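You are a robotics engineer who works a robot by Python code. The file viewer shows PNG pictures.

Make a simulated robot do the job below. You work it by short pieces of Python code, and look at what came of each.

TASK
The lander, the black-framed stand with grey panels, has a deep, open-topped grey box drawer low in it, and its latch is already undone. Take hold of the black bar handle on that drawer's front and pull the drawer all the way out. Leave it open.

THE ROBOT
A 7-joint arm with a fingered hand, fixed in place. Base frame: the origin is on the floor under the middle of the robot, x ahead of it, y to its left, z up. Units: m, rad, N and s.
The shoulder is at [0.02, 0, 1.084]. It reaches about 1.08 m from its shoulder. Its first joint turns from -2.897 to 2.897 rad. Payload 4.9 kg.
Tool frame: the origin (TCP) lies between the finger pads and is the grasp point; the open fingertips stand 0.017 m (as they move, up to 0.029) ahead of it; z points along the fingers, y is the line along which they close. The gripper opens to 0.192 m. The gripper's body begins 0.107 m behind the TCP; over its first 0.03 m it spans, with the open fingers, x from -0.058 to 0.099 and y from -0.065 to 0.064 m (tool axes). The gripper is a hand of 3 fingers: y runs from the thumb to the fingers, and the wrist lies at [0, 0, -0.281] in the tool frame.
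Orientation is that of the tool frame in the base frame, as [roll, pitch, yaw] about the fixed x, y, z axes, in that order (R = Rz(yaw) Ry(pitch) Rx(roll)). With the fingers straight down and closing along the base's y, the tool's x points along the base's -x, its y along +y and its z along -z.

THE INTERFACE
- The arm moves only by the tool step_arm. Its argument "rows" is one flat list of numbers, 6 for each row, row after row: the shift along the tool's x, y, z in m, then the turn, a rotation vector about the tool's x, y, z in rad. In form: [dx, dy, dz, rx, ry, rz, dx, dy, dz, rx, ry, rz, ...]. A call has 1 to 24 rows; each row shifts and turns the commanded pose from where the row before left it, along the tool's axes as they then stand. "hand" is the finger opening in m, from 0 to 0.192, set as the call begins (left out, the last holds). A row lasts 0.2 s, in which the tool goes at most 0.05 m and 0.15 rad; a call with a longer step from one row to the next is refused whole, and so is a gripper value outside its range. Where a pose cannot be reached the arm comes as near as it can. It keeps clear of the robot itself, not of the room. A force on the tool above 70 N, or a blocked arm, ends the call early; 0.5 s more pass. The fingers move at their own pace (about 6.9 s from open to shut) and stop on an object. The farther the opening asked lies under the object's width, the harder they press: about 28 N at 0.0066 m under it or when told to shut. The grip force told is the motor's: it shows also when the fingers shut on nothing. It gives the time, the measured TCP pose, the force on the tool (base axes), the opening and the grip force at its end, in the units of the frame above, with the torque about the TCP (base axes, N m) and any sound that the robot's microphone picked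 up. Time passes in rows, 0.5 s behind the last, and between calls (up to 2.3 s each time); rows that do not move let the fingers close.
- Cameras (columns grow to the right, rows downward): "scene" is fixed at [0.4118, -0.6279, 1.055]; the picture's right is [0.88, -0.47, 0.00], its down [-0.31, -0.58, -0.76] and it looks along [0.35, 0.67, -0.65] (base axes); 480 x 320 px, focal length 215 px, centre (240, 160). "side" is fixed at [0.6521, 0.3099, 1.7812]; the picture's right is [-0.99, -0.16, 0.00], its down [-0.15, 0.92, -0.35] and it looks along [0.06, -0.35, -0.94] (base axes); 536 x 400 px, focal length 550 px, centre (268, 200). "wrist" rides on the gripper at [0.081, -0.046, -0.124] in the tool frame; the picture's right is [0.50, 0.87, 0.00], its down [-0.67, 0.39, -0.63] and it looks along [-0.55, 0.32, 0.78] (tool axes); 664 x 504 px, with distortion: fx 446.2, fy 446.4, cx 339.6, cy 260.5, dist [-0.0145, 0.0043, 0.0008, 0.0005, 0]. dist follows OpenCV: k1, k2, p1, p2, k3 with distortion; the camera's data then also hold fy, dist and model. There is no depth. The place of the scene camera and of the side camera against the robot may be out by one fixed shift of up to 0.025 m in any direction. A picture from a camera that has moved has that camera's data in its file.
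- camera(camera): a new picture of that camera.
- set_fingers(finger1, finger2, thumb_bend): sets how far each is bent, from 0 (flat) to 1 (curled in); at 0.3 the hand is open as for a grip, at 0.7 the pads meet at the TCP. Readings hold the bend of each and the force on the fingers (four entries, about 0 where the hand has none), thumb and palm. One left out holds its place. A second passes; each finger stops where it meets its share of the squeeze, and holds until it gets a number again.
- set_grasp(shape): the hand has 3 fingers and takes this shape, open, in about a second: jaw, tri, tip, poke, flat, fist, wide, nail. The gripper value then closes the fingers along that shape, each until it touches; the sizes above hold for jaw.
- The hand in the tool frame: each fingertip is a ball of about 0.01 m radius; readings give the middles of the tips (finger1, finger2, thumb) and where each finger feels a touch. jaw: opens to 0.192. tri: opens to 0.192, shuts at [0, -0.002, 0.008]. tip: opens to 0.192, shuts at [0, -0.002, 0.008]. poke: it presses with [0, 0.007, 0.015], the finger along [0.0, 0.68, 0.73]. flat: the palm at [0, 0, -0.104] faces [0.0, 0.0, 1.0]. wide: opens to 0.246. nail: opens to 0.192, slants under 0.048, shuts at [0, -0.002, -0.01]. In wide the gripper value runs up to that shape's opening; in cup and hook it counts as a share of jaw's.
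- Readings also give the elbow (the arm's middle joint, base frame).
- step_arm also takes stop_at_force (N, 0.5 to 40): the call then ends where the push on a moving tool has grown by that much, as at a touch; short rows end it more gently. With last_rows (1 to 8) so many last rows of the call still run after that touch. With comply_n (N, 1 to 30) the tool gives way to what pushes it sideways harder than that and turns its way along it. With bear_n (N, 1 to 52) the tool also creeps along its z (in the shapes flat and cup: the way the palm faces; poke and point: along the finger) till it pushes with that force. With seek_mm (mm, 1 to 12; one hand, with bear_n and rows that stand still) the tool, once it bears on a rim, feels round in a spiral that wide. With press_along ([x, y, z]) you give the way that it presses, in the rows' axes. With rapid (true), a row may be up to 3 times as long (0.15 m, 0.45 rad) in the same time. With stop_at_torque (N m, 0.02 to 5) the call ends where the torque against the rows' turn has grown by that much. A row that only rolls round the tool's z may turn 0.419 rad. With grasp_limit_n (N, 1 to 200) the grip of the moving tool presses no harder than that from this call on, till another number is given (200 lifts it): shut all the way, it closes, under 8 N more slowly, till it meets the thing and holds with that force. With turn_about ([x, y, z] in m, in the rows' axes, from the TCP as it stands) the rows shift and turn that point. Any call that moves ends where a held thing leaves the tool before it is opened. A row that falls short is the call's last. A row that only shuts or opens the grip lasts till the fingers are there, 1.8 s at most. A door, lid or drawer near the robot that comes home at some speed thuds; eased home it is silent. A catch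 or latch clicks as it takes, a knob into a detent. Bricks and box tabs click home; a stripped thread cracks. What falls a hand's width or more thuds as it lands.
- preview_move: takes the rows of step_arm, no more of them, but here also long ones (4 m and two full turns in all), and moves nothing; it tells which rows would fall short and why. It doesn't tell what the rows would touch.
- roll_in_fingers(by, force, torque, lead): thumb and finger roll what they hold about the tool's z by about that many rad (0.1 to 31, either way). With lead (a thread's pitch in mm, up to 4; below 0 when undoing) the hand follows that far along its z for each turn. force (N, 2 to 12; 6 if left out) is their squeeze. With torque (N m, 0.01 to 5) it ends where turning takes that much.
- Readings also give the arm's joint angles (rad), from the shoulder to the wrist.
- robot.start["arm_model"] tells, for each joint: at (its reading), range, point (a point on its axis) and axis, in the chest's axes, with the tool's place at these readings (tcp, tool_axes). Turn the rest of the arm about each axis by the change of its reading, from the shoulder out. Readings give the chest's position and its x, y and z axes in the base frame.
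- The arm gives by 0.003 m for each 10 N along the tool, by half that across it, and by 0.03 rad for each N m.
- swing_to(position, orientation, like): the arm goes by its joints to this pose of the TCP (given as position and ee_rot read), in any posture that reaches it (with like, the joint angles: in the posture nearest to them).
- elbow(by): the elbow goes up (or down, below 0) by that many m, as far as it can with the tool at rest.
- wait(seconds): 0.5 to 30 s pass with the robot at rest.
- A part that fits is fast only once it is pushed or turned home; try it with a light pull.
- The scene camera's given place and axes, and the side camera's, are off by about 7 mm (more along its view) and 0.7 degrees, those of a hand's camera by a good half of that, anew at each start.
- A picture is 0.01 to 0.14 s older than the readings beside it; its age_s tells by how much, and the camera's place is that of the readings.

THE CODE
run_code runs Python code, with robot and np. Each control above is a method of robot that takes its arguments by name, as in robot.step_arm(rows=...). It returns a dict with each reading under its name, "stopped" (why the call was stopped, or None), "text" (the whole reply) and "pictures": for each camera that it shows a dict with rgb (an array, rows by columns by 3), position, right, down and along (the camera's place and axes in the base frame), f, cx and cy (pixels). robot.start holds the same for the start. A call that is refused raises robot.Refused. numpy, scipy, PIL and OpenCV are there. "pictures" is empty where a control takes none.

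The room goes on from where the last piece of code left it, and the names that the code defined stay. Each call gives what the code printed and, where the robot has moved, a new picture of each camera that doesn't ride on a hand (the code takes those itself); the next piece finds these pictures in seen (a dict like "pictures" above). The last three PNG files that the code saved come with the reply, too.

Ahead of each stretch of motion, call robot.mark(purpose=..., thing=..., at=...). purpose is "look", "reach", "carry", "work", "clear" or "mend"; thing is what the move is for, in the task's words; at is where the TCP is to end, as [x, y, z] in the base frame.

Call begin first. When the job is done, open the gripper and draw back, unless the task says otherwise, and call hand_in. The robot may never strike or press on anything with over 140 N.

Request:
begin()

```text
The code runs in /workdir/runs/start0.
time_s: 0.0
position: [0.5702, 0.2437, 0.7241]
ee_rot: [-3.141, -0.002, -3.142]
wrist_force: [0.2, -0.7, -0.2]
wrist_torque: [0.0, -0.02, 0.02]
opening: 0.1917
grip_force: 0.2
shape: jaw
bend: [0.3, 0.3, 0.3]
finger forces: [0.0, 0.1, 0.0, 0.1, 0.0, 0.0]
fingertips: [[0.0909, 0.0532, 0.008], [-0.0915, 0.053, 0.0082], [0.0003, -0.1063, 0.0079]]
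joint angles: [-0.531, 0.67, 0.325, 1.41, 0.0, 0.738, -1.04]
elbow: [0.2665, 0.1425, 1.291]
chest position: [-0.0004, -0.0001, 1.0835]
chest axes: [[1.0, -0.0002, -0.0001], [0.0002, 1.0, -0.0001], [0.0001, 0.0001, 1.0]]
at 0 s; pictures: scene, side
```

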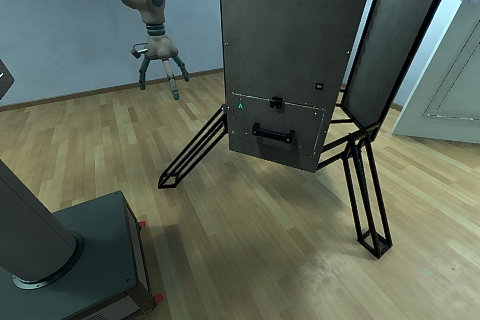

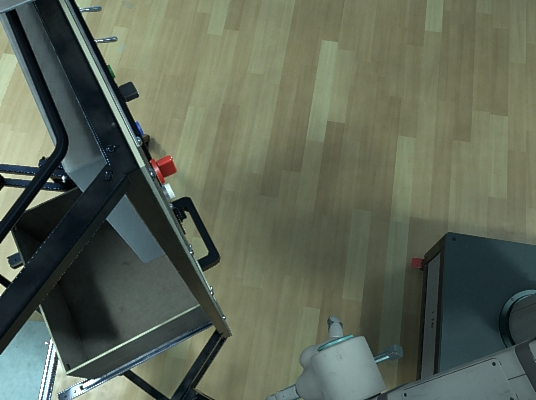

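```python
from PIL import Image
import cv2
print(robot.start.keys())
print(robot.start['arm_model'])
P={}
for c in ['scene','side','wrist']:
    r=robot.camera(camera=c)
    p=r['pictures'][c]
    P[c]=p
    print(c,{k:v for k,v in p.items() if k!='rgb'})
def crop(p,box,s,name):
    im=Image.fromarray(np.asarray(p['rgb']).astype(np.uint8)).crop(box)
    im=im.resize((im.width*s,im.height*s),Image.BICUBIC); im.save(name)
crop(P['scene'],(210,70,350,190),7,'a.png')
crop(P['side'],(130,150,260,350),5,'b.png')
crop(P['wrist'],(0,0,664,504),1,'c.png')
```

```text
dict_keys(['stopped', 'text', 'time_s', 'position', 'ee_rot', 'wrist_force', 'wrist_torque', 'opening', 'grip_force', 'shape', 'bend', 'finger forces', 'fingertips', 'joint angles', 'elbow', 'chest position', 'chest axes', 'pictures', 'arm_model'])
{'at': [-0.53023, 0.66933, 0.32411, 1.4097, 0.0, 0.73827, -1.04022], 'range': [[-2.86234, 2.86234], [-1.46608, 2.05949], [-0.45379, 1.65806], [0.03491, 2.56563], [-2.86234, 2.86234], [-2.00713, 2.00713], [-3.00197, 3.00197]], 'point': [[0.0199, -0.0001, -0.1732], [0.0199, -0.0001, 0.0002], [0.1167, 0.0567, 0.1421], [0.2661, 0.1443, 0.2076], [0.3697, 0.205, 0.1346], [0.5705, 0.2437, -0.0772], [0.5705, 0.2437, -0.1472]], 'axis': [[0.0001, 0.0001, -1.0], [-0.5058, 0.8627, 0.0], [-0.5058, 0.8627, 0.0], [-0.5058, 0.8627, 0.0], [0.5807, 0.3405, -0.7395], [-0.5058, 0.8626, 0.0], [0.0002, 0.0001, -1.0]], 'slides': [False, False, False, False, False, False, False], 'tcp': [0.5706, 0.2437, -0.3584], 'tool_axes': [[-1.0, 0.0002, -0.0002], [0.0002, 1.0, 0.0001], [0.0002, 0.0001, -1.0]]}
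scene {'position': array([ 0.4118, -0.6279,  1.055 ]), 'right': array([ 0.8829, -0.4695,  0.    ]), 'down': array([-0.3073, -0.5778, -0.7561]), 'along': array([ 0.355 ,  0.6676, -0.6545]), 'f': 214.6, 'cx': 240.0, 'cy': 160.0, 'age_s': 0.1}
side {'position': array([0.6521, 0.3099, 1.7812]), 'right': array([-0.9867, -0.1624,  0.    ]), 'down': array([-0.1521,  0.9244, -0.3498]), 'along': array([ 0.0568, -0.3452, -0.9368]), 'f': 549.5, 'cx': 268.0, 'cy': 200.0, 'age_s': 0.057}
wrist {'position': array([0.4906, 0.1977, 0.8487]), 'right': array([-5.002e-01,  8.659e-01, -4.000e-04]), 'down': array([0.6705, 0.3875, 0.6328]), 'along': array([ 0.548 ,  0.3162, -0.7744]), 'f': 446.2, 'cx': 339.6, 'cy': 260.5, 'fy': 446.4, 'dist': array([-0.0145,  0.0043,  0.0008,  0.0005,  0.    ]), 'model': 'radial', 'age_s': 0.028}
at 0 s; pictures: a.png, b.png, c.png
```

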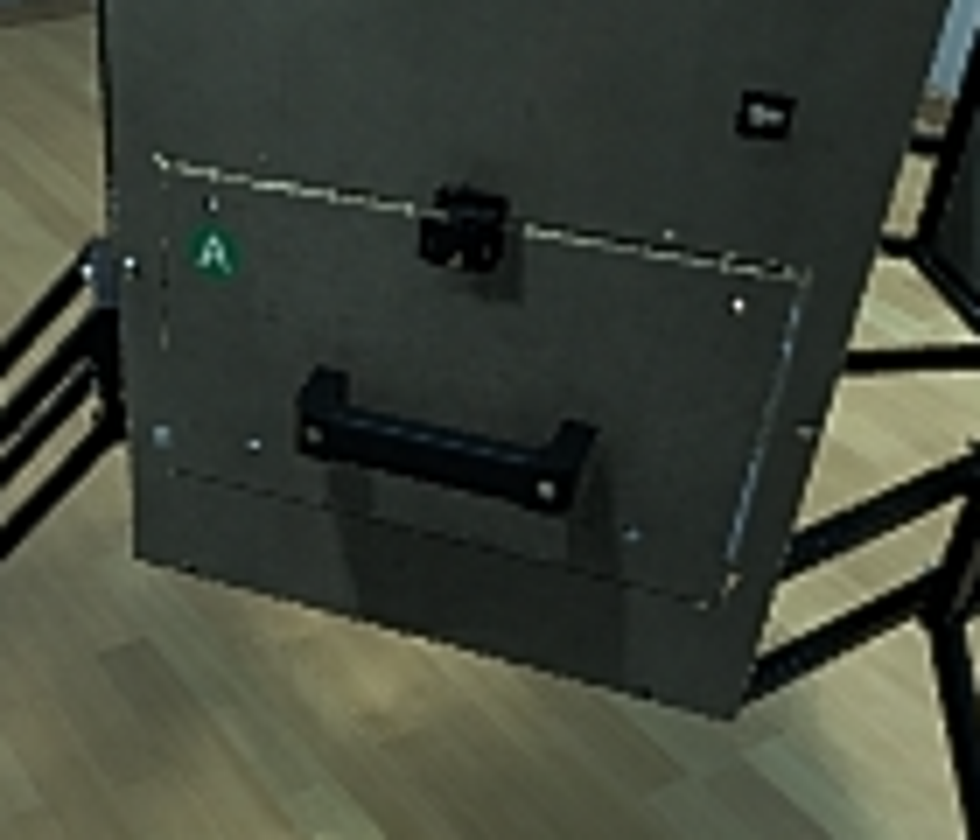

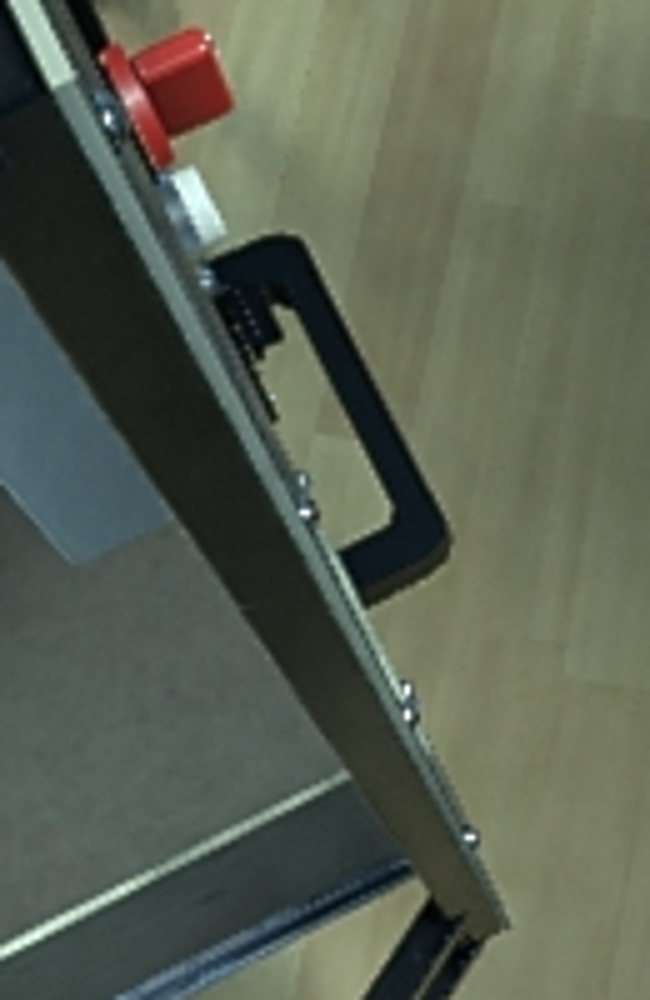

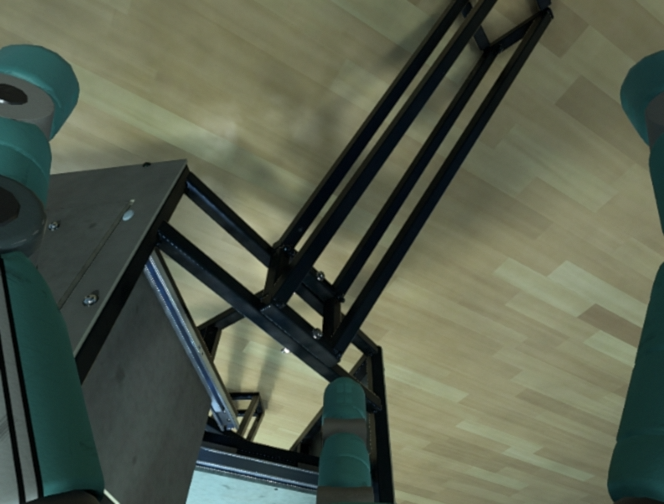

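```python
def ray(p,u,v):
    if 'dist' in p:
        K=np.array([[p['f'],0,p['cx']],[0,p['fy'],p['cy']],[0,0,1]])
        x,y=cv2.undistortPoints(np.array([[[u,v]]],float),K,np.array(p['dist']))[0,0]
    else:
        x,y=(u-p['cx'])/p['f'],(v-p['cy'])/p['f']
    d=x*np.array(p['right'])+y*np.array(p['down'])+np.array(p['along'])
    return np.array(p['position']),d/np.linalg.norm(d)
def tri(*rs):
    A=np.zeros((3,3));b=np.zeros(3)
    for o,d in rs:
        M=np.eye(3)-np.outer(d,d);A+=M;b+=M@o
    x=np.linalg.solve(A,b)
    return x,[round(float(np.linalg.norm(np.cross(x-o,d))),4) for o,d in rs]
def onz(r,z):
    o,d=r;return o+d*(z-o[2])/d[2]
sc=lambda u,v:ray(P['scene'],210+u/7,70+v/7)
sd=lambda u,v:ray(P['side'],130+u/5,150+v/5)
np.set_printoptions(precision=4,suppress=True)
print('hL',tri(sc(318,412),sd(425,535)))
print('hR',tri(sc(555,468),sd(285,262)))
print('corner',tri(sc(135,555),sd(508,928)),tri(sc(135,555),sd(508,928),ray(P['wrist'],186,160)),tri(sc(135,555),ray(P['wrist'],186,160)))
c=tri(sc(135,555),sd(508,928))[0]
a=onz(sc(135,555),c[2]);b=onz(sc(733,720),c[2]);print(a,b,np.degrees(np.arctan2(*(b-a)[[1,0]])))
for z in [0.55,0.6]:
    a=onz(sd(448,530),z);b=onz(sd(303,245),z);print(a,b,np.degrees(np.arctan2(*(b-a)[[1,0]])))
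    a=onz(sd(0,950),z);b=onz(sd(348,775),z);print(a,b,np.degrees(np.arctan2(*(b-a)[[1,0]])))
crop(P['side'],(0,0,300,400),3,'a.png')
crop(P['scene'],(0,0,480,320),2,'b.png')
```

```text
hL (array([0.8247, 0.0168, 0.5658]), [0.0027, 0.0027])
hR (array([ 0.9128, -0.1001,  0.5689]), [0.0003, 0.0003])
corner (array([0.7693, 0.1636, 0.3771]), [0.0011, 0.0011]) (array([0.7715, 0.1625, 0.3826]), [0.0043, 0.0042, 0.0071]) (array([0.7741, 0.1617, 0.3816]), [0.0054, 0.0054])
[0.7704 0.1634 0.3771] [ 1.0356 -0.1731  0.3771] -51.75104812075834
[0.8144 0.0102 0.55  ] [ 0.9099 -0.1162  0.55  ] -52.931367581140854
[0.9711 0.2272 0.55  ] [0.8368 0.1279 0.55  ] -143.53098451637933
[0.8078 0.0224 0.6   ] [ 0.8995 -0.0989  0.6   ] -52.93136758114084
[0.9582 0.2306 0.6   ] [0.8293 0.1353 0.6   ] -143.5309845163793
at 0 s; pictures: a.png, b.png
```

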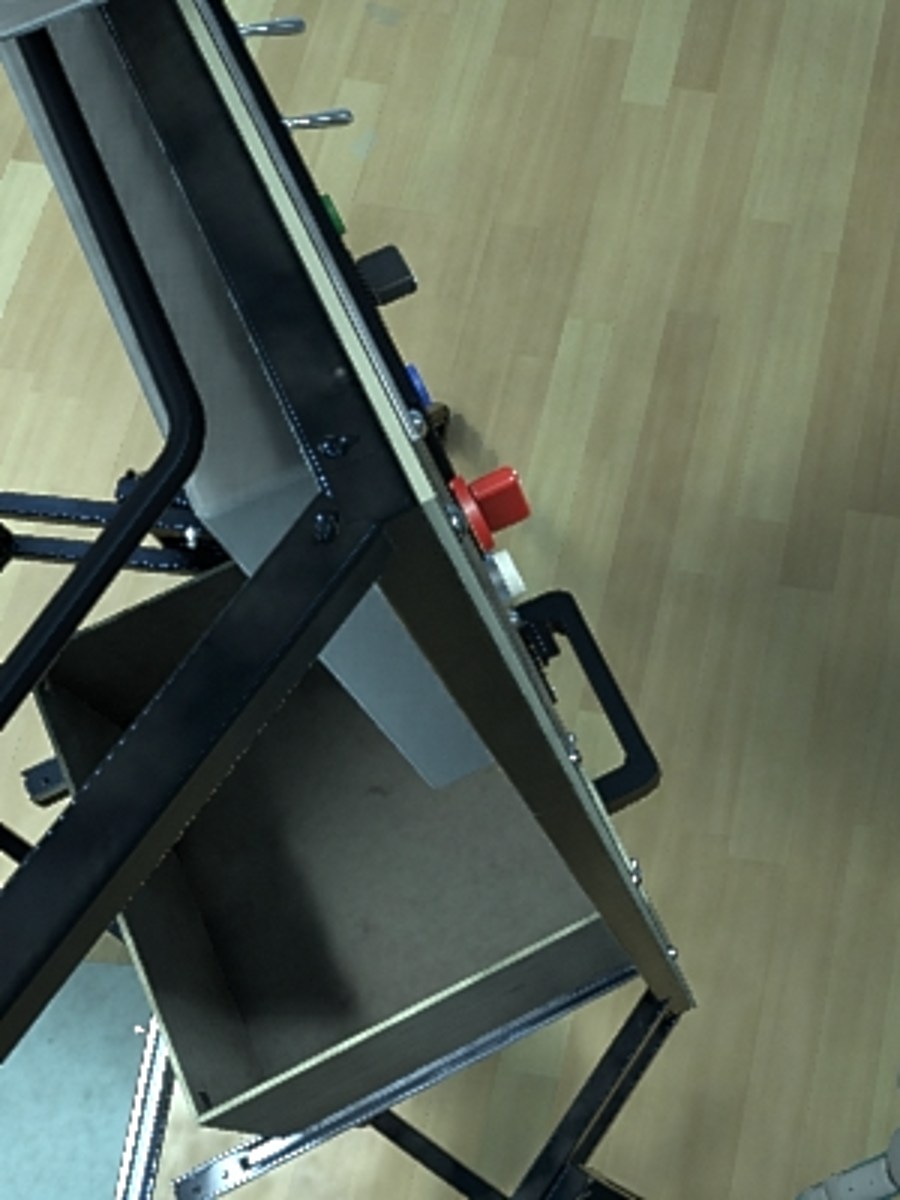

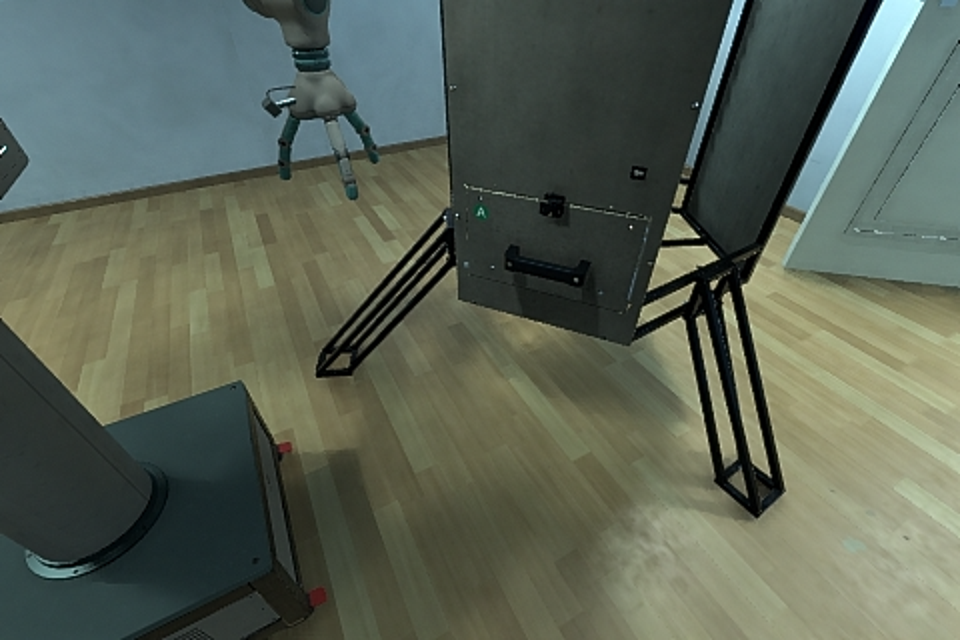

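```python
from scipy.spatial.transform import Rotation as Ro, Slerp
from scipy.optimize import least_squares
am=robot.start['arm_model']
pts=np.array(am['point']);ax=np.array(am['axis']);q0=np.array(am['at']);rg=np.array(am['range'])
ch=np.array([0,0,1.0835])
def fk(q):
    R=np.eye(3);t=np.zeros(3);J=[]
    for i in range(7):
        J.append(R@pts[i]+t+ch)
        Ri=Ro.from_rotvec(ax[i]/np.linalg.norm(ax[i])*(q[i]-q0[i])).as_matrix()
        t=t+R@(pts[i]-Ri@pts[i]);R=R@Ri
    return R@np.array(am['tcp'])+t+ch,R@np.array(am['tool_axes']).T,np.array(J)
def ik(p,R,qs):
    f=lambda q:np.r_[fk(q)[0]-p,0.3*Ro.from_matrix(fk(q)[1]@R.T).as_rotvec(),0.002*(q-qs)]
    s=least_squares(f,qs,bounds=(rg[:,0],rg[:,1]));return s.x,np.linalg.norm(s.fun[:6])
def ori(az,tilt):
    a,t=np.radians([az,tilt]);n=np.array([np.cos(a),np.sin(a),0]);Z=np.array([0,0,1.])
    z=n*np.cos(t)-Z*np.sin(t);y=n*np.sin(t)+Z*np.cos(t)
    return np.c_[np.cross(y,z),y,z]
def pose(r): return np.array(r['position']),Ro.from_euler('xyz',r['ee_rot']).as_matrix()
def rows_from(p,R,poses):
    out=[]
    for p2,R2 in poses:
        out+=list(R.T@(p2-p))+list(Ro.from_matrix(R.T@R2).as_rotvec());p,R=p2,R2
    return [float(v) for v in out]
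H=np.array([0.869,-0.042,0.565]);n=np.array([np.cos(np.radians(37)),np.sin(np.radians(37)),0])
p0,R0=pose(robot.start)
for az in [37,30]:
  for tilt in [10,15,20,25,30,40]:
    R=ori(az,tilt);q,e=ik(H+0.01*n,R,q0);q2,e2=ik(H-0.35*n,R,q)
    print(az,tilt,np.round(q,2),round(e,4),round(np.linalg.norm(fk(q)[2][5]-fk(q)[2][1]),3),np.round(q2,2),round(e2,4))
for tilt in [20,25,30]:
    R=ori(37,tilt)
    print(robot.preview_move(rows=rows_from(p0,R0,[(H-0.1*R[:,2],R),(H+0.012*n,R),(H-0.35*n,R)]))['text'])
```

```text
37 10 [ 0.32  2.06 -0.06  0.15  1.77  0.92 -2.16] 0.0236 0.787 [ 0.87  1.62  0.24  0.71  1.52  1.39 -2.56] 0.0
37 15 [ 0.3   2.06 -0.09  0.15  1.66  0.88 -2.06] 0.0146 0.787 [ 0.86  1.55  0.23  0.82  1.49  1.31 -2.57] 0.0
37 20 [ 0.29  2.06 -0.13  0.15  1.54  0.84 -1.95] 0.0069 0.788 [ 0.84  1.48  0.21  0.91  1.46  1.23 -2.57] 0.0
37 25 [ 0.27  2.06 -0.17  0.16  1.41  0.81 -1.83] 0.0009 0.788 [ 0.82  1.43  0.18  1.    1.43  1.14 -2.56] 0.0
37 30 [ 0.24  1.89 -0.03  0.22  1.33  0.77 -1.79] 0.0001 0.784 [ 0.79  1.3   0.34  0.95  1.38  1.06 -2.51] 0.0
37 40 [ 0.19  1.79 -0.01  0.29  1.07  0.71 -1.56] 0.0001 0.781 [ 0.73  1.17  0.39  1.02  1.29  0.9  -2.41] 0.0
30 10 [ 0.31  2.06 -0.03  0.16  1.89  0.86 -2.23] 0.0074 0.786 [ 0.88  1.54  0.3   0.82  1.64  1.34 -2.66] 0.0
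30 15 [ 0.29  1.99  0.02  0.17  1.8   0.81 -2.16] 0.0001 0.784 [ 0.87  1.44  0.37  0.85  1.61  1.26 -2.65] 0.0
30 20 [ 0.28  1.82  0.16  0.22  1.73  0.75 -2.12] 0.0001 0.775 [ 0.85  1.31  0.53  0.81  1.57  1.17 -2.61] 0.0
30 25 [ 0.26  1.72  0.23  0.25  1.63  0.69 -2.04] 0.0001 0.769 [ 0.82  1.21  0.61  0.81  1.54  1.08 -2.57] 0.0
30 30 [ 0.23  1.65  0.26  0.28  1.5   0.64 -1.92] 0.0001 0.765 [ 0.8   1.13  0.66  0.83  1.49  1.   -2.53] 0.0
30 40 [ 0.17  1.6   0.19  0.37  1.17  0.56 -1.61] 0.0001 0.764 [ 0.73  1.03  0.62  0.94  1.4   0.83 -2.42] 0.0
would fall short: row 2 (row 2: joint 2 at its end (1 is at the shoulder); short by 0.013 m and 0.0 rad; another posture of the arm reaches the last pose)
fingertips at the last pose, as now bent (base frame): [[0.556, -0.164, 0.613], [0.665, -0.31, 0.613], [0.568, -0.27, 0.463]]
every row is in reach
fingertips at the last pose, as now bent (base frame): [[0.559, -0.162, 0.61], [0.669, -0.307, 0.611], [0.561, -0.275, 0.466]]
every row is in reach
fingertips at the last pose, as now bent (base frame): [[0.562, -0.16, 0.608], [0.672, -0.305, 0.608], [0.554, -0.28, 0.47]]
at 0 s; pictures: scene, side
```

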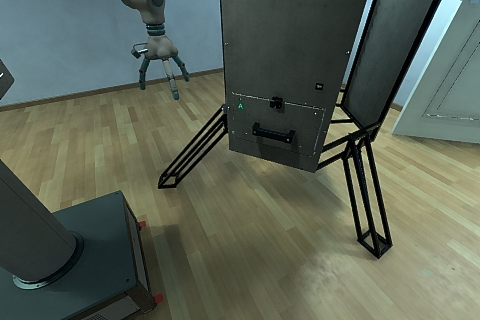

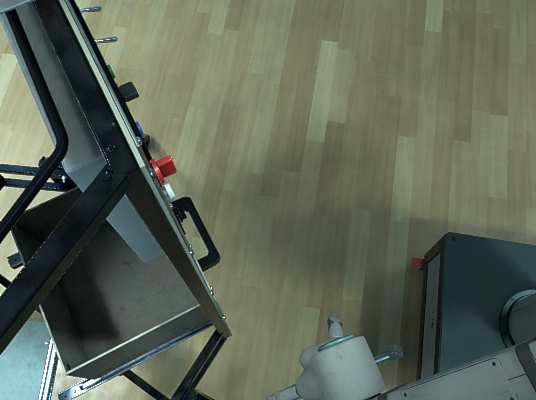

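```python
Rg=ori(34,30)
pre=H-0.10*Rg[:,2]
def path(p0,R0,p1,R1,N,bow=np.zeros(3)):
    sl=Slerp([0,1],Ro.from_matrix([R0,R1]));out=[]
    for i in range(1,N+1):
        u=i/N;s=u*u*(3-2*u)
        out.append((p0+(p1-p0)*s+bow*4*s*(1-s),sl(s).as_matrix()))
    return out
ps=path(p0,R0,pre,Rg,20,bow=-0.05*n)
t=np.array([n[1],-n[0],0])
q=q0.copy()
for p,R in ps:
    q,e=ik(p,R,q)
    tips=np.array([[0.101,0.064,0.017],[-0.101,0.064,0.017],[0,-0.116,0.017],[0.1,-0.06,-0.124]])@R.T+p
    print(np.round(p,3),np.round(0.7136-tips@n,3),np.round(0.7136-fk(q)[2][3:]@n,2),round(e,4))
rows=rows_from(p0,R0,ps)
A=np.array(rows).reshape(-1,6);print(np.linalg.norm(A[:,:3],axis=1).max(),np.linalg.norm(A[:,3:],axis=1).max())
print(robot.preview_move(rows=rows)['text'])
```

```text
[0.571 0.24  0.723] [ 0.154 -0.006  0.183  0.23 ] [0.41 0.3  0.11 0.11] 0.0
[0.572 0.231 0.721] [ 0.156 -0.002  0.189  0.236] [0.42 0.3  0.12 0.12] 0.0
[0.575 0.217 0.717] [0.159 0.005 0.198 0.246] [0.42 0.31 0.14 0.14] 0.0
[0.579 0.198 0.713] [0.162 0.013 0.208 0.259] [0.43 0.32 0.16 0.15] 0.0
[0.585 0.176 0.707] [0.165 0.023 0.219 0.272] [0.43 0.32 0.18 0.17] 0.0
[0.592 0.151 0.701] [0.167 0.033 0.229 0.286] [0.44 0.33 0.21 0.2 ] 0.0
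[0.602 0.125 0.693] [0.167 0.044 0.239 0.298] [0.45 0.35 0.24 0.22] 0.0
[0.614 0.099 0.686] [0.165 0.054 0.246 0.309] [0.45 0.36 0.26 0.24] 0.0
[0.628 0.072 0.678] [0.162 0.064 0.25  0.316] [0.46 0.37 0.29 0.26] 0.0
[0.644 0.047 0.67 ] [0.157 0.072 0.251 0.321] [0.47 0.39 0.31 0.28] 0.0
[0.662 0.022 0.661] [0.15  0.079 0.248 0.322] [0.48 0.4  0.33 0.29] 0.0
[ 0.681 -0.     0.653] [0.141 0.085 0.243 0.32 ] [0.49 0.41 0.35 0.3 ] 0.0
[ 0.701 -0.021  0.646] [0.132 0.089 0.235 0.314] [0.5  0.43 0.36 0.31] 0.0
[ 0.721 -0.039  0.639] [0.121 0.091 0.225 0.307] [0.5  0.44 0.37 0.32] 0.0
[ 0.741 -0.054  0.632] [0.111 0.092 0.213 0.298] [0.51 0.44 0.37 0.32] 0.0
[ 0.759 -0.067  0.626] [0.101 0.093 0.202 0.288] [0.51 0.45 0.38 0.32] 0.0
[ 0.774 -0.077  0.622] [0.092 0.092 0.191 0.278] [0.51 0.45 0.38 0.32] 0.0
[ 0.787 -0.084  0.618] [0.085 0.091 0.182 0.271] [0.52 0.45 0.38 0.32] 0.0
[ 0.794 -0.089  0.616] [0.081 0.09  0.177 0.265] [0.52 0.45 0.37 0.31] 0.0
[ 0.797 -0.09   0.615] [0.079 0.09  0.175 0.263] [0.52 0.45 0.37 0.31] 0.0
0.031349557523812424 0.1047591079568953
every row is in reach
fingertips at the last pose, as now bent (base frame): [[0.775, 0.004, 0.658], [0.876, -0.147, 0.659], [0.76, -0.116, 0.521]]
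at 0 s; pictures: scene, side
```

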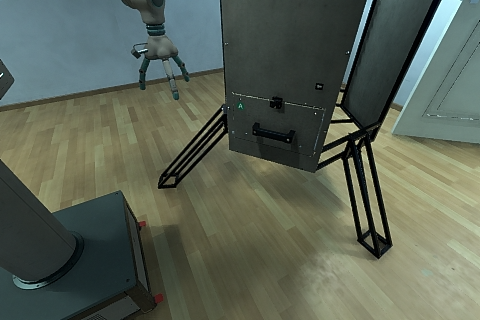

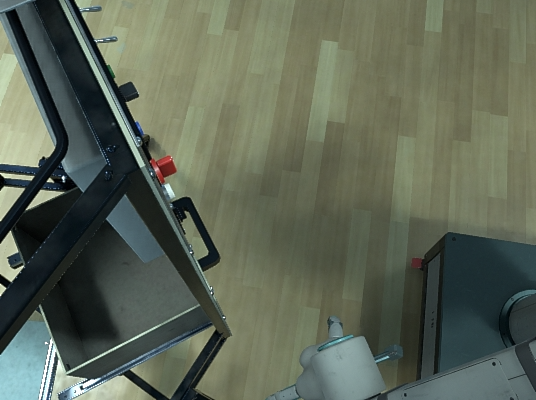

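```python
robot.mark(purpose="reach",thing="black bar handle of the drawer",at=[float(v) for v in H])
r=robot.step_arm(rows=rows,hand=0.075)
print(r['text'])
w=robot.camera(camera='wrist')['pictures']['wrist'];W1=w
print({k:v for k,v in w.items() if k!='rgb'})
crop(w,(0,0,664,504),2,'a.png')
```

```text
time_s: 4.5
position: [0.7985, -0.0894, 0.6157]
ee_rot: [2.1, 0.0, 2.167]
wrist_force: [0.1, -0.7, -0.5]
wrist_torque: [0.01, 0.01, -0.01]
opening: 0.0746
grip_force: 0.1
shape: jaw
bend: [0.55, 0.55, 0.55]
finger forces: [0.0, 0.1, 0.0, 0.0, 0.0, 0.0]
fingertips: [[0.0398, 0.024, 0.0066], [-0.0416, 0.0242, 0.0075], [-0.0008, -0.0467, 0.0083]]
joint angles: [0.372, 1.234, 0.49, 0.639, 1.562, 0.791, -2.19]
elbow: [0.3406, -0.1238, 1.0785]
joints allow a turn about the tool's z of: [5.236, -0.873]
chest position: [-0.0004, -0.0002, 1.0835]
chest axes: [[1.0, -0.0002, -0.0001], [0.0002, 1.0, 0.0], [0.0001, 0.0, 1.0]]
{'position': array([ 0.6447, -0.097 ,  0.6384]), 'right': array([0.0821, 0.6592, 0.7475]), 'down': array([ 0.0877, -0.7519,  0.6534]), 'along': array([ 0.9927,  0.0119, -0.1196]), 'f': 446.2, 'cx': 339.6, 'cy': 260.5, 'fy': 446.4, 'dist': array([-0.0145,  0.0043,  0.0008,  0.0005,  0.    ]), 'model': 'radial', 'age_s': 0.014}
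at 4 s; pictures: scene, side, a.png
```

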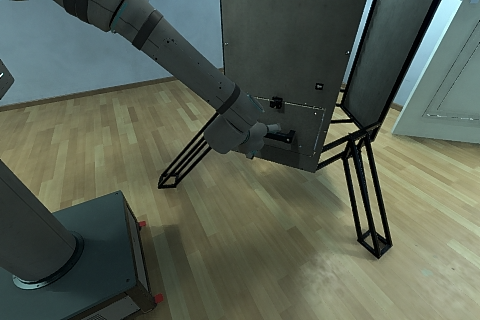

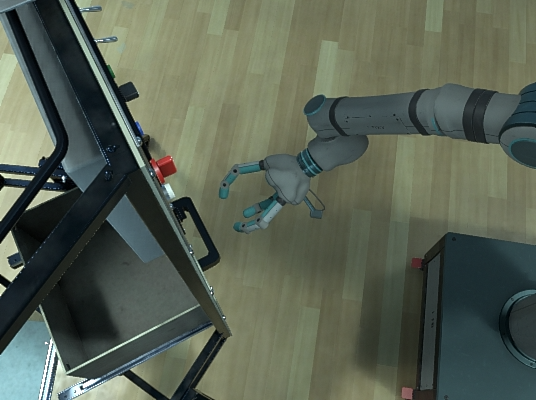

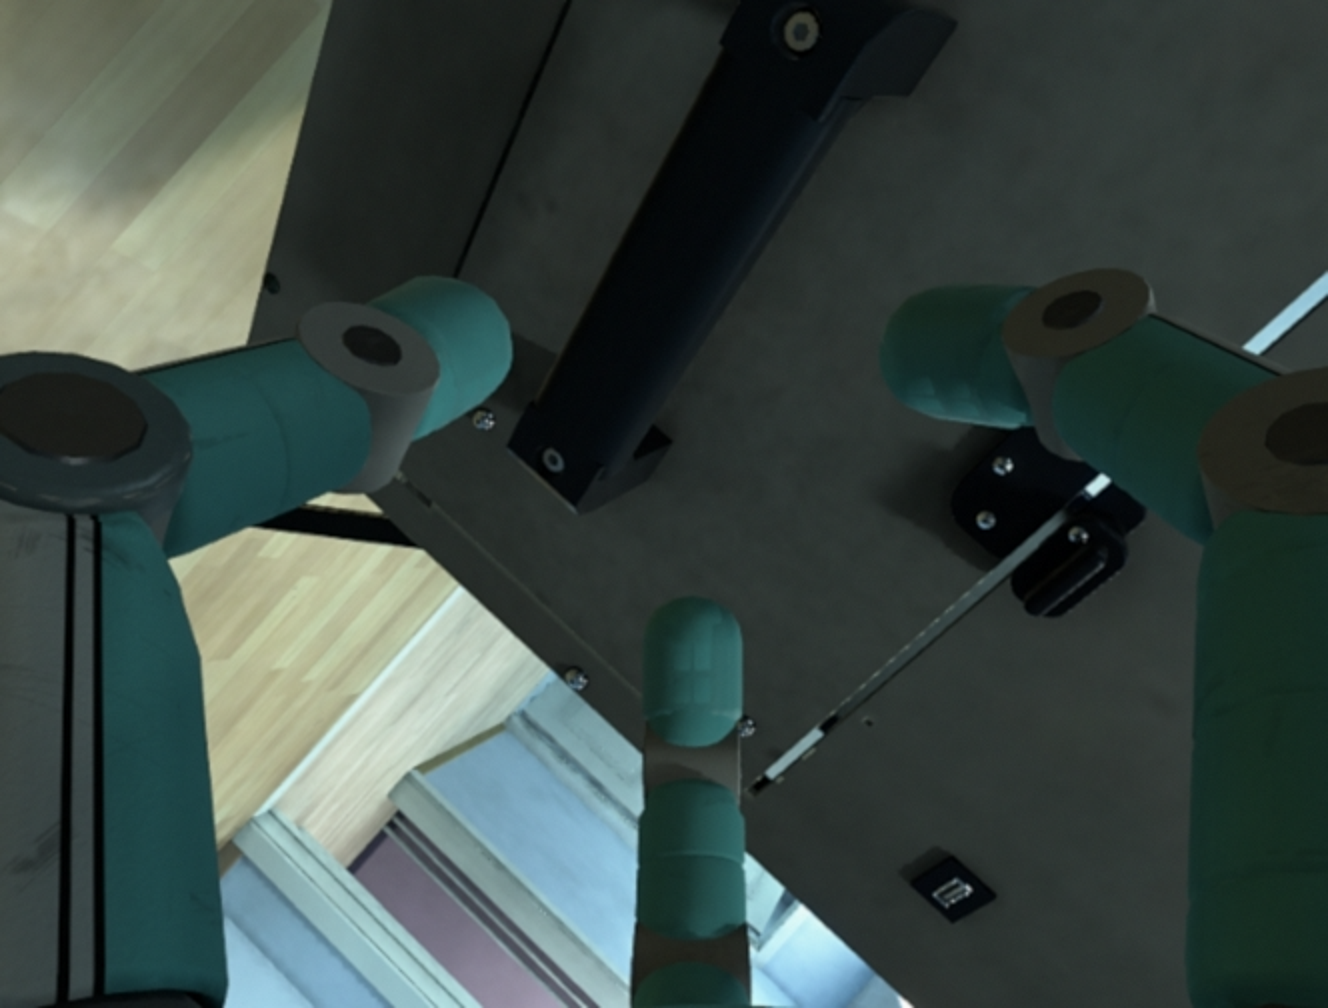

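```python
def proj(p,X):
    d=np.array(X)-p['position'];x=d@p['right']/(d@p['along']);y=d@p['down']/(d@p['along'])
    if 'dist' in p:
        k1,k2,p1,p2,k3=p['dist'];r2=x*x+y*y;k=1+k1*r2+k2*r2*r2
        x,y=x*k+2*p1*x*y+p2*(r2+2*x*x),y*k+p1*(r2+2*y*y)+2*p2*x*y
    return np.array([p['cx']+p['f']*x,p['cy']+p.get('fy',p['f'])*y])
wr=lambda u,v:ray(W1,u/2,v/2)
ntz=lambda X:np.array([X@n,X@t,X[2]])
for nm,a,b in [('screwL',(800,32),(314,434)),('screwR',(553,460),(546,489)),('usb',(952,890),(766,116)),('scrTR',(746,726),(738,304)),('scrBR',(484,419),(632,534)),('footL top',(957,22),(320,364)),('footR top',(672,441),(600,428))]:
    X,e=tri(wr(*a),sc(*b));print(nm,X,ntz(X),e)
p1,R1=pose(r)
tips=np.array(r['fingertips'])@R1.T+p1
for T in tips: print(T,proj(W1,T)*2,proj(seen['side'],T))
tips0=np.array(robot.start['fingertips'])@R0.T+p0
def overlay(p,Xs,box,s,name,gam=1.0):
    im=Image.fromarray((255*(np.asarray(p['rgb'])/255.)**gam).astype(np.uint8)).crop(box)
    im=np.array(im.resize((im.width*s,im.height*s),Image.BICUBIC))
    for X in Xs:
        u=(proj(p,X)-box[:2])*s;cv2.circle(im,(int(u[0]),int(u[1])),3,(255,0,0),-1)
    Image.fromarray(im).save(name)
overlay(seen['side'],tips,(160,160,300,290),7,'a.png')
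overlay(P['scene'],tips0,(120,40,210,110),10,'b.png')
overlay(W1,list(tips)+[H],(200,0,560,360),3,'c.png',0.55)
```

```text
screwL [ 0.8084 -0.0095  0.5727] [0.6399 0.4941 0.5727] [0.0012, 0.0012]
screwR [ 0.9028 -0.1063  0.5648] [0.657  0.6282 0.5648] [0.0025, 0.0025]
usb [ 0.9858 -0.1264  0.7641] [0.7112 0.6942 0.7641] [0.0035, 0.0035]
scrTR [ 0.9881 -0.134   0.6682] [0.7085 0.7017 0.6682] [0.0009, 0.0009]
scrBR [ 0.9698 -0.1142  0.515 ] [0.7058 0.6748 0.515 ] [0.0029, 0.0029]
footL top [0.8363 0.0302 0.5887] [0.686  0.4792 0.5887] [0.0005, 0.0005]
footR top [ 0.9619 -0.0767  0.5742] [0.722  0.6401 0.5742] [0.006, 0.006]
[ 0.7909 -0.0465  0.6331] [930.9031 346.6177] [231.985 223.264]
[ 0.8373 -0.1133  0.6328] [683.2479 639.8333] [217.1583 192.1103]
[ 0.7854 -0.0993  0.5712] [436.9072 340.9222] [240.127  210.6035]
at 4 s; pictures: a.png, b.png, c.png
```

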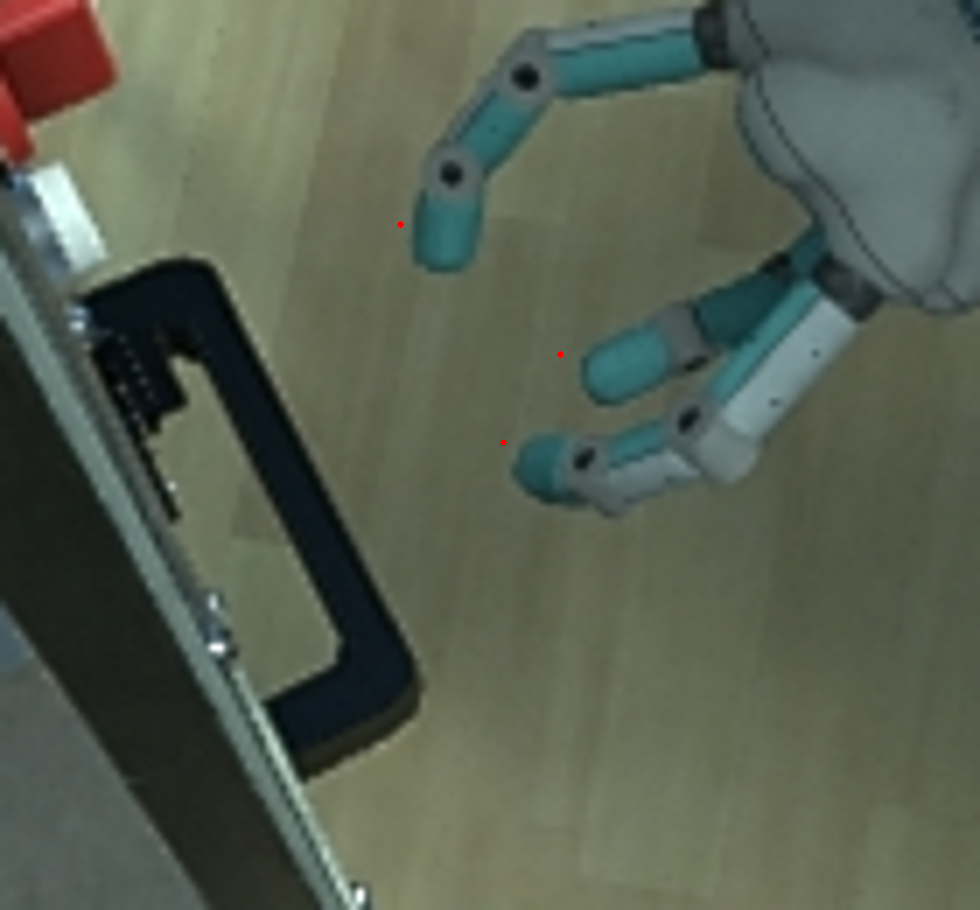

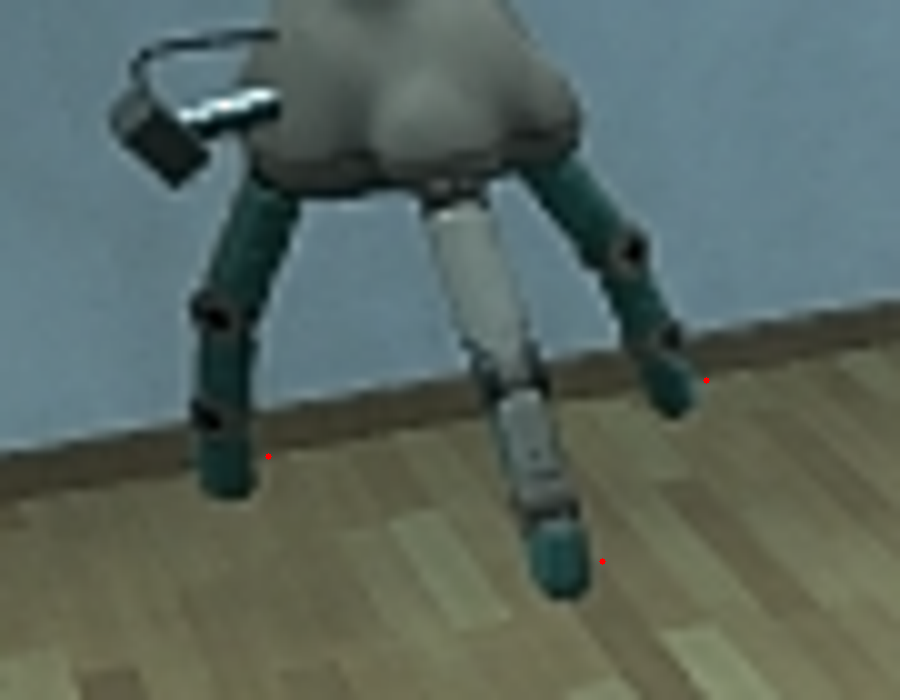

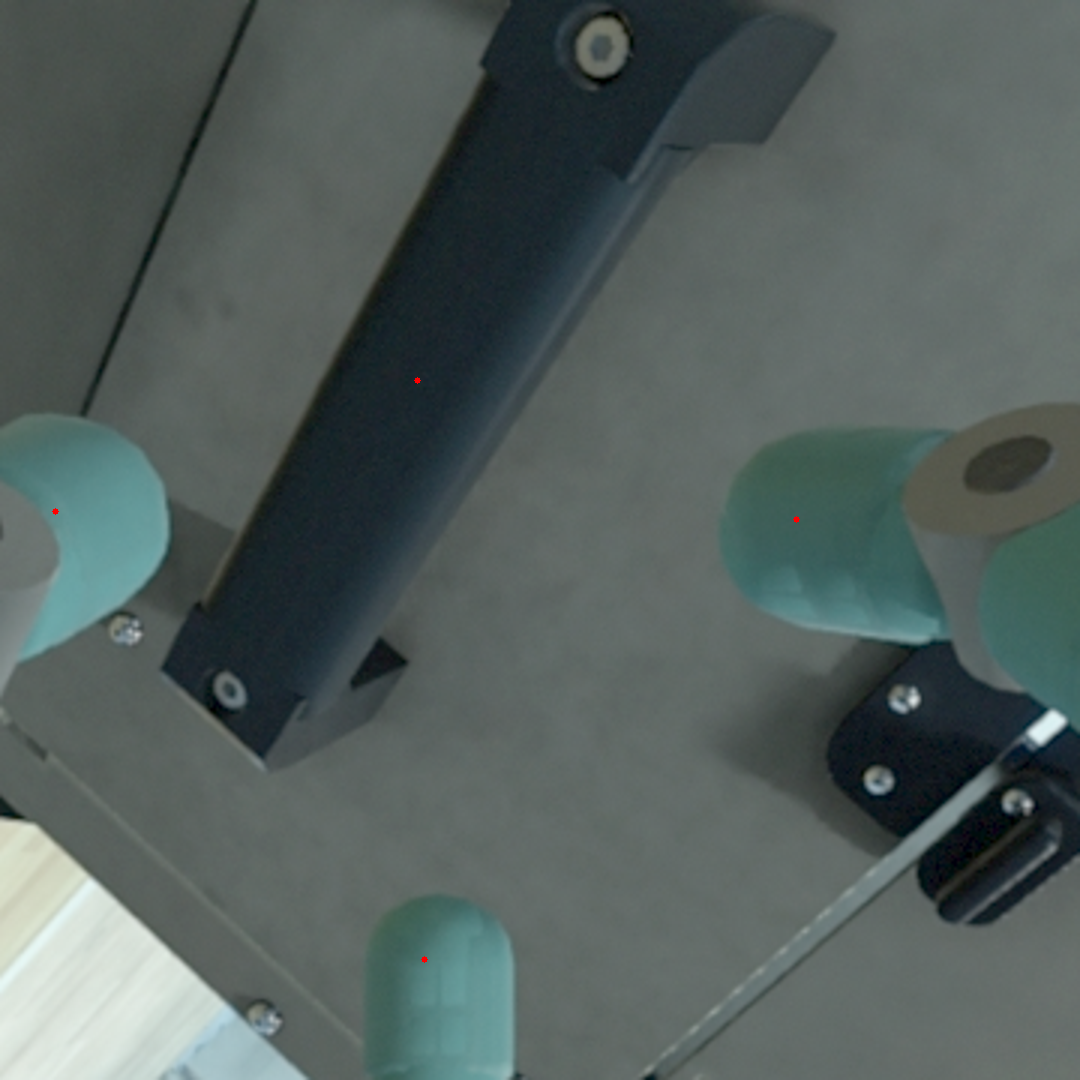

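```python
def adj(p,dp,dr):
    q=dict(p);R=Ro.from_rotvec(dr).as_matrix()
    q['position']=np.array(p['position'])+dp
    for k in ['right','down','along']:q[k]=R@np.array(p[k])
    return q
def cams(x):
    return adj(P['scene'],x[0:3]+x[3:6],x[6:9]),adj(P['side'],x[0:3]+x[9:12],x[12:15]),adj(W1,R1@x[15:18],R1@x[18:21]),adj(P['wrist'],R0@x[15:18],R0@x[18:21])
Z=np.array([0,0,1.])
cS0=lambda u,v:np.array([120+u/10,40+v/10]);cS=lambda u,v:np.array([210+u/7,70+v/7])
cD=lambda u,v:np.array([160+u/7,160+v/7]);cW=lambda u,v:np.array([200+u/3,v/3])
def res(x):
    S,D,W,W0=cams(x)
    c=x[21:24];az,s,L,h,d,so,hp,wp=x[24:32]
    nn=np.array([np.cos(az),np.sin(az),0]);tt=np.array([nn[1],-nn[0],0])
    X=lambda a,b,z:c+a*nn+b*tt+z*Z
    o=list(x[0:3]/0.013)+list(x[3:6]/0.005)+list(x[6:9]/0.008)+list(x[9:12]/0.005)+list(x[12:15]/0.008)+list(x[15:18]/0.003)+list(x[18:21]/0.005)
    for T,u in zip(tips0,[(228,472),(673,395),(563,572)]):o+=list((proj(S,T)-cS0(*u))/0.5)
    for T,u in zip(tips,[(545,466),(444,241),(612,374)]):o+=list((proj(D,T)-cD(*u))/0.7)
    for T,u in zip(tips,[(815,525),(440,968),(75,508)]):o+=list((proj(W,T)-cW(*u))/2.5)
    for sg,a,b in [(-1,(602,47),(314,434)),(1,(229,690),(546,489))]:
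        Q=X(-d/2+0.001,sg*s,0);o+=list((proj(W,Q)-cW(*a))/1)+list((proj(S,Q)-cS(*b))/0.4)
    for Q,a in [(X(so,-L,hp/2),(836,33)),(X(so,-L+wp,hp/2),(762,143)),(X(so,L-wp,hp/2),(408,661))]:
        o+=list((proj(W,Q)-cW(*a))/1)
    def sil(C,u,sg,sig):
        oo,dd=ray(C,*u);m=np.cross(dd,tt);m/=np.linalg.norm(m);rr=0.007
        sup=abs(m@nn)*(d/2-rr)+abs(m[2])*(h/2-rr)+rr
        return (abs((oo-c)@m)-sup)/sig if sg==0 else ((oo-c)@m*sg-sup)/sig
    for u in [(225,290),(405,640)]:o.append(sil(D,cD(*u),1,0.001))
    for u in [(203,372),(338,640)]:o.append(sil(D,cD(*u),-1,0.001))
    for u in [(487,78),(205,603)]:o.append(sil(W,cW(*u),1,0.0006))
    for u in [(698,152),(381,637)]:o.append(sil(W,cW(*u),-1,0.0006))
    o.append(((onz(ray(D,*cD(130,275)),c[2]+hp/2)-c)@tt-L)/0.0015)
    o.append(((onz(ray(D,*cD(365,752)),c[2]-hp/2)-c)@tt+L)/0.0015)
    k=32
    for a,b in [((952,890),(766,116)),((746,726),(738,304)),((484,419),(632,534))]:
        Q=X(so-0.001,x[k],x[k+1]);k+=2;o+=list((proj(W,Q)-np.array(a)/2)/1.5)+list((proj(S,Q)-cS(*b))/0.6)
    Q=X(so+0.002,x[k],x[k+1]);o+=list((proj(S,Q)-cS(135,555))/0.7)+list((proj(D,Q)-[130+508/5,150+928/5])/1)+list((proj(W0,Q)-[186,160])/2)
    Q=X(so+0.002,x[k+2],x[k+1]);o+=list((proj(S,Q)-cS(733,720))/0.7)
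    return np.array(o)
x0=np.r_[np.zeros(21),H,np.radians(37),0.07,0.08,0.025,0.018,0.045,0.028,0.02,0.14,0.2,0.14,0.1,0.11,-0.05,-0.21,-0.19,0.21]
sol=least_squares(res,x0,x_scale=0.01);x=sol.x
sdv=np.sqrt(np.diag(np.linalg.inv(sol.jac.T@sol.jac)))
print(np.round(sol.fun,1));print(x[:21]);print('c',x[21:24],sdv[21:24],'az',np.degrees(x[24]),np.degrees(sdv[24]));print('s,L,h,d,so,hp,wp',x[25:32],sdv[25:32]);print(x[32:])
```

```text
[ 0.9 -0.2 -0.4  0.2  0.1 -0.1  1.1  0.3 -0.5  0.1 -0.2 -0.1 -0.2 -0.3
  0.2 -0.1 -0.8 -0.4  0.6 -0.2 -1.   0.3 -0.  -0.4 -0.4 -0.3  0.4  1.3
 -0.5  0.5  0.6 -1.1 -0.  -0.4  0.2 -0.3 -1.1  0.6  0.8  0.9  0.9  0.4
 -0.8  0.6  1.3  0.2 -0.5  0.2 -0.2  0.1 -0.5  0.8 -0.4 -0.5  0.4 -0.2
 -0.5 -1.1 -0.7  1.   0.8  0.1 -0.7  0.3  0.5 -0.2  1.   0.2  0.   0.
  0.3  0.  -0.1  0.2 -0.  -0.2 -0.2  0.9 -0.  -0.5  0.4 -0.2  0.6]
[ 0.0119 -0.0029 -0.0047  0.0011  0.0005 -0.0003  0.0088  0.002  -0.004
  0.0006 -0.0009 -0.0004 -0.0018 -0.0027  0.0018 -0.0002 -0.0025 -0.0013
  0.003  -0.0008 -0.005 ]
c [ 0.8815 -0.0464  0.5619] [0.0012 0.0007 0.0007] az 37.007758740217255 0.32907795671241186
s,L,h,d,so,hp,wp [0.0698 0.0863 0.034  0.0188 0.0418 0.0334 0.0202] [0.0006 0.0007 0.0007 0.001  0.0013 0.0011 0.0006]
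[ 0.1353  0.203   0.1437  0.1058  0.1164 -0.0515 -0.2241 -0.1769  0.201 ]
at 4 s; pictures: none, as the robot has not moved
```

```python
C=x[21:24].copy();XC=x.copy()
G=C+0.012*n
Rg2=ori(34,30)
print(ik(G,Rg2,np.array(r['joint angles'])))
G0=C+0.011*Rg2[:,1]-0.002*Rg2[:,2]
mid=G0-0.03*Rg2[:,2]
ps=[]
N=9
for i in range(1,N+1):
    u=i/N;s=u*u*(3-2*u)
    d=Rg.T@(G0-pre);sl=min(1,s/0.6);sl=sl*(2-sl)
    ps.append((pre+Rg@np.array([d[0]*sl,d[1]*sl,d[2]*s]),Rg2))
rows=rows_from(pre,Rg,ps)
print(np.array(rows).reshape(-1,6), p1-pre, Ro.from_matrix(Rg.T@R1).as_rotvec())
print(robot.preview_move(rows=rows_from(pre,Rg,ps+[(G,Rg2)]+[(G-k*0.05*n,Rg2) for k in range(1,9)]))['text'])
```

```text
(array([ 0.227 ,  2.0471, -0.1849,  0.162 ,  1.278 ,  0.7203, -1.681 ]), np.float64(0.0014116007889399993))
[[-0.0012  0.0014  0.0036  0.      0.      0.    ]
 [-0.0028  0.0033  0.0098  0.      0.      0.    ]
 [-0.0032  0.0037  0.0142  0.      0.      0.    ]
 [-0.0025  0.0028  0.0168  0.      0.      0.    ]
 [-0.001   0.0011  0.0177  0.      0.      0.    ]
 [-0.      0.      0.0168  0.      0.      0.    ]
 [ 0.      0.      0.0142  0.      0.      0.    ]
 [-0.      0.      0.0098  0.      0.      0.    ]
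 [ 0.     -0.      0.0036  0.      0.      0.    ]] [0.0013 0.001  0.0007] [ 0.0056  0.0024 -0.0014]
every row is in reach
fingertips at the last pose, as now bent (base frame): [[0.565, -0.236, 0.58], [0.611, -0.303, 0.58], [0.559, -0.289, 0.518]]
at 4 s; pictures: scene, side
```

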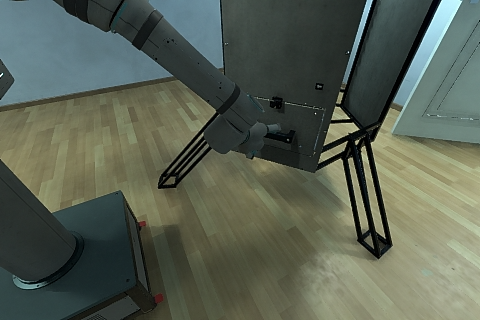

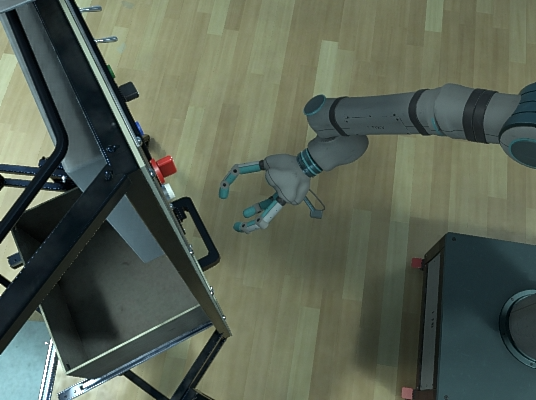

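```python
Rg2=ori(32,30)
G=C+0.0115*n-0.002*t
G0=C+0.011*Rg2[:,1]-0.003*Rg2[:,2]-0.002*t
q,e=ik(G,Rg2,np.array(r['joint angles']));print(q,e,np.linalg.norm(fk(q)[2][5]-fk(q)[2][1]))
S_=Slerp([0,1],Ro.from_matrix([Rg,Rg2]))
ps=[];N=10
for i in range(1,N+1):
    u=i/N;s=u*u*(3-2*u)
    d=Rg.T@(G0-pre);sl=min(1,s/0.7);sl=sl*(2-sl)
    ps.append((pre+Rg@np.array([d[0]*sl,d[1]*sl,d[2]*s]),S_(sl).as_matrix()))
rows=rows_from(pre,Rg,ps)
pv=robot.preview_move(rows=rows_from(pre,Rg,ps+[(G,Rg2)]))['text'];print(pv)
if pv.startswith('every'):
    robot.mark(purpose="reach",thing="black bar handle of the drawer",at=[float(v) for v in G])
    r=robot.step_arm(rows=rows);print(r['text']);print(G0)
    W2=robot.camera(camera='wrist')['pictures']['wrist']
    p2,R2=pose(r)
    W2a=adj(W2,R2@XC[15:18],R2@XC[18:21])
    overlay(W2a,[C,C+0.0698*t-0.0084*n,C-0.0698*t-0.0084*n,C+0.0418*n+0.0661*t+0.0167*Z],(0,0,664,504),2,'a.png',0.6)
```

```text
[ 0.2272  1.8675  0.0025  0.2323  1.3763  0.674  -1.7876] 0.00014180759408223393 0.7826200527165612
every row is in reach
fingertips at the last pose, as now bent (base frame): [[0.884, 0.006, 0.581], [0.927, -0.063, 0.581], [0.876, -0.047, 0.519]]
time_s: 7.0
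position: [0.8844, -0.0417, 0.5728]
ee_rot: [2.091, -0.002, 2.132]
wrist_force: [-0.3, 0.5, -0.6]
wrist_torque: [0.02, 0.01, -0.05]
opening: 0.0746
grip_force: 0.1
shape: jaw
bend: [0.55, 0.55, 0.55]
finger forces: [0.1, 0.0, 0.0, 0.0, 0.1, 0.0]
fingertips: [[0.0398, 0.024, 0.0066], [-0.0416, 0.0242, 0.0075], [-0.0008, -0.0467, 0.0083]]
joint angles: [0.241, 1.723, 0.15, 0.269, 1.424, 0.682, -1.857]
elbow: [0.3503, -0.0807, 0.9667]
joints allow a turn about the tool's z of: [4.887, -1.222]
chest position: [-0.0004, -0.0002, 1.0835]
chest axes: [[1.0, -0.0002, -0.0001], [0.0002, 1.0, 0.0], [0.0001, 0.0, 1.0]]
[ 0.8828 -0.0433  0.573 ]
at 7 s; pictures: scene, side, a.png
```

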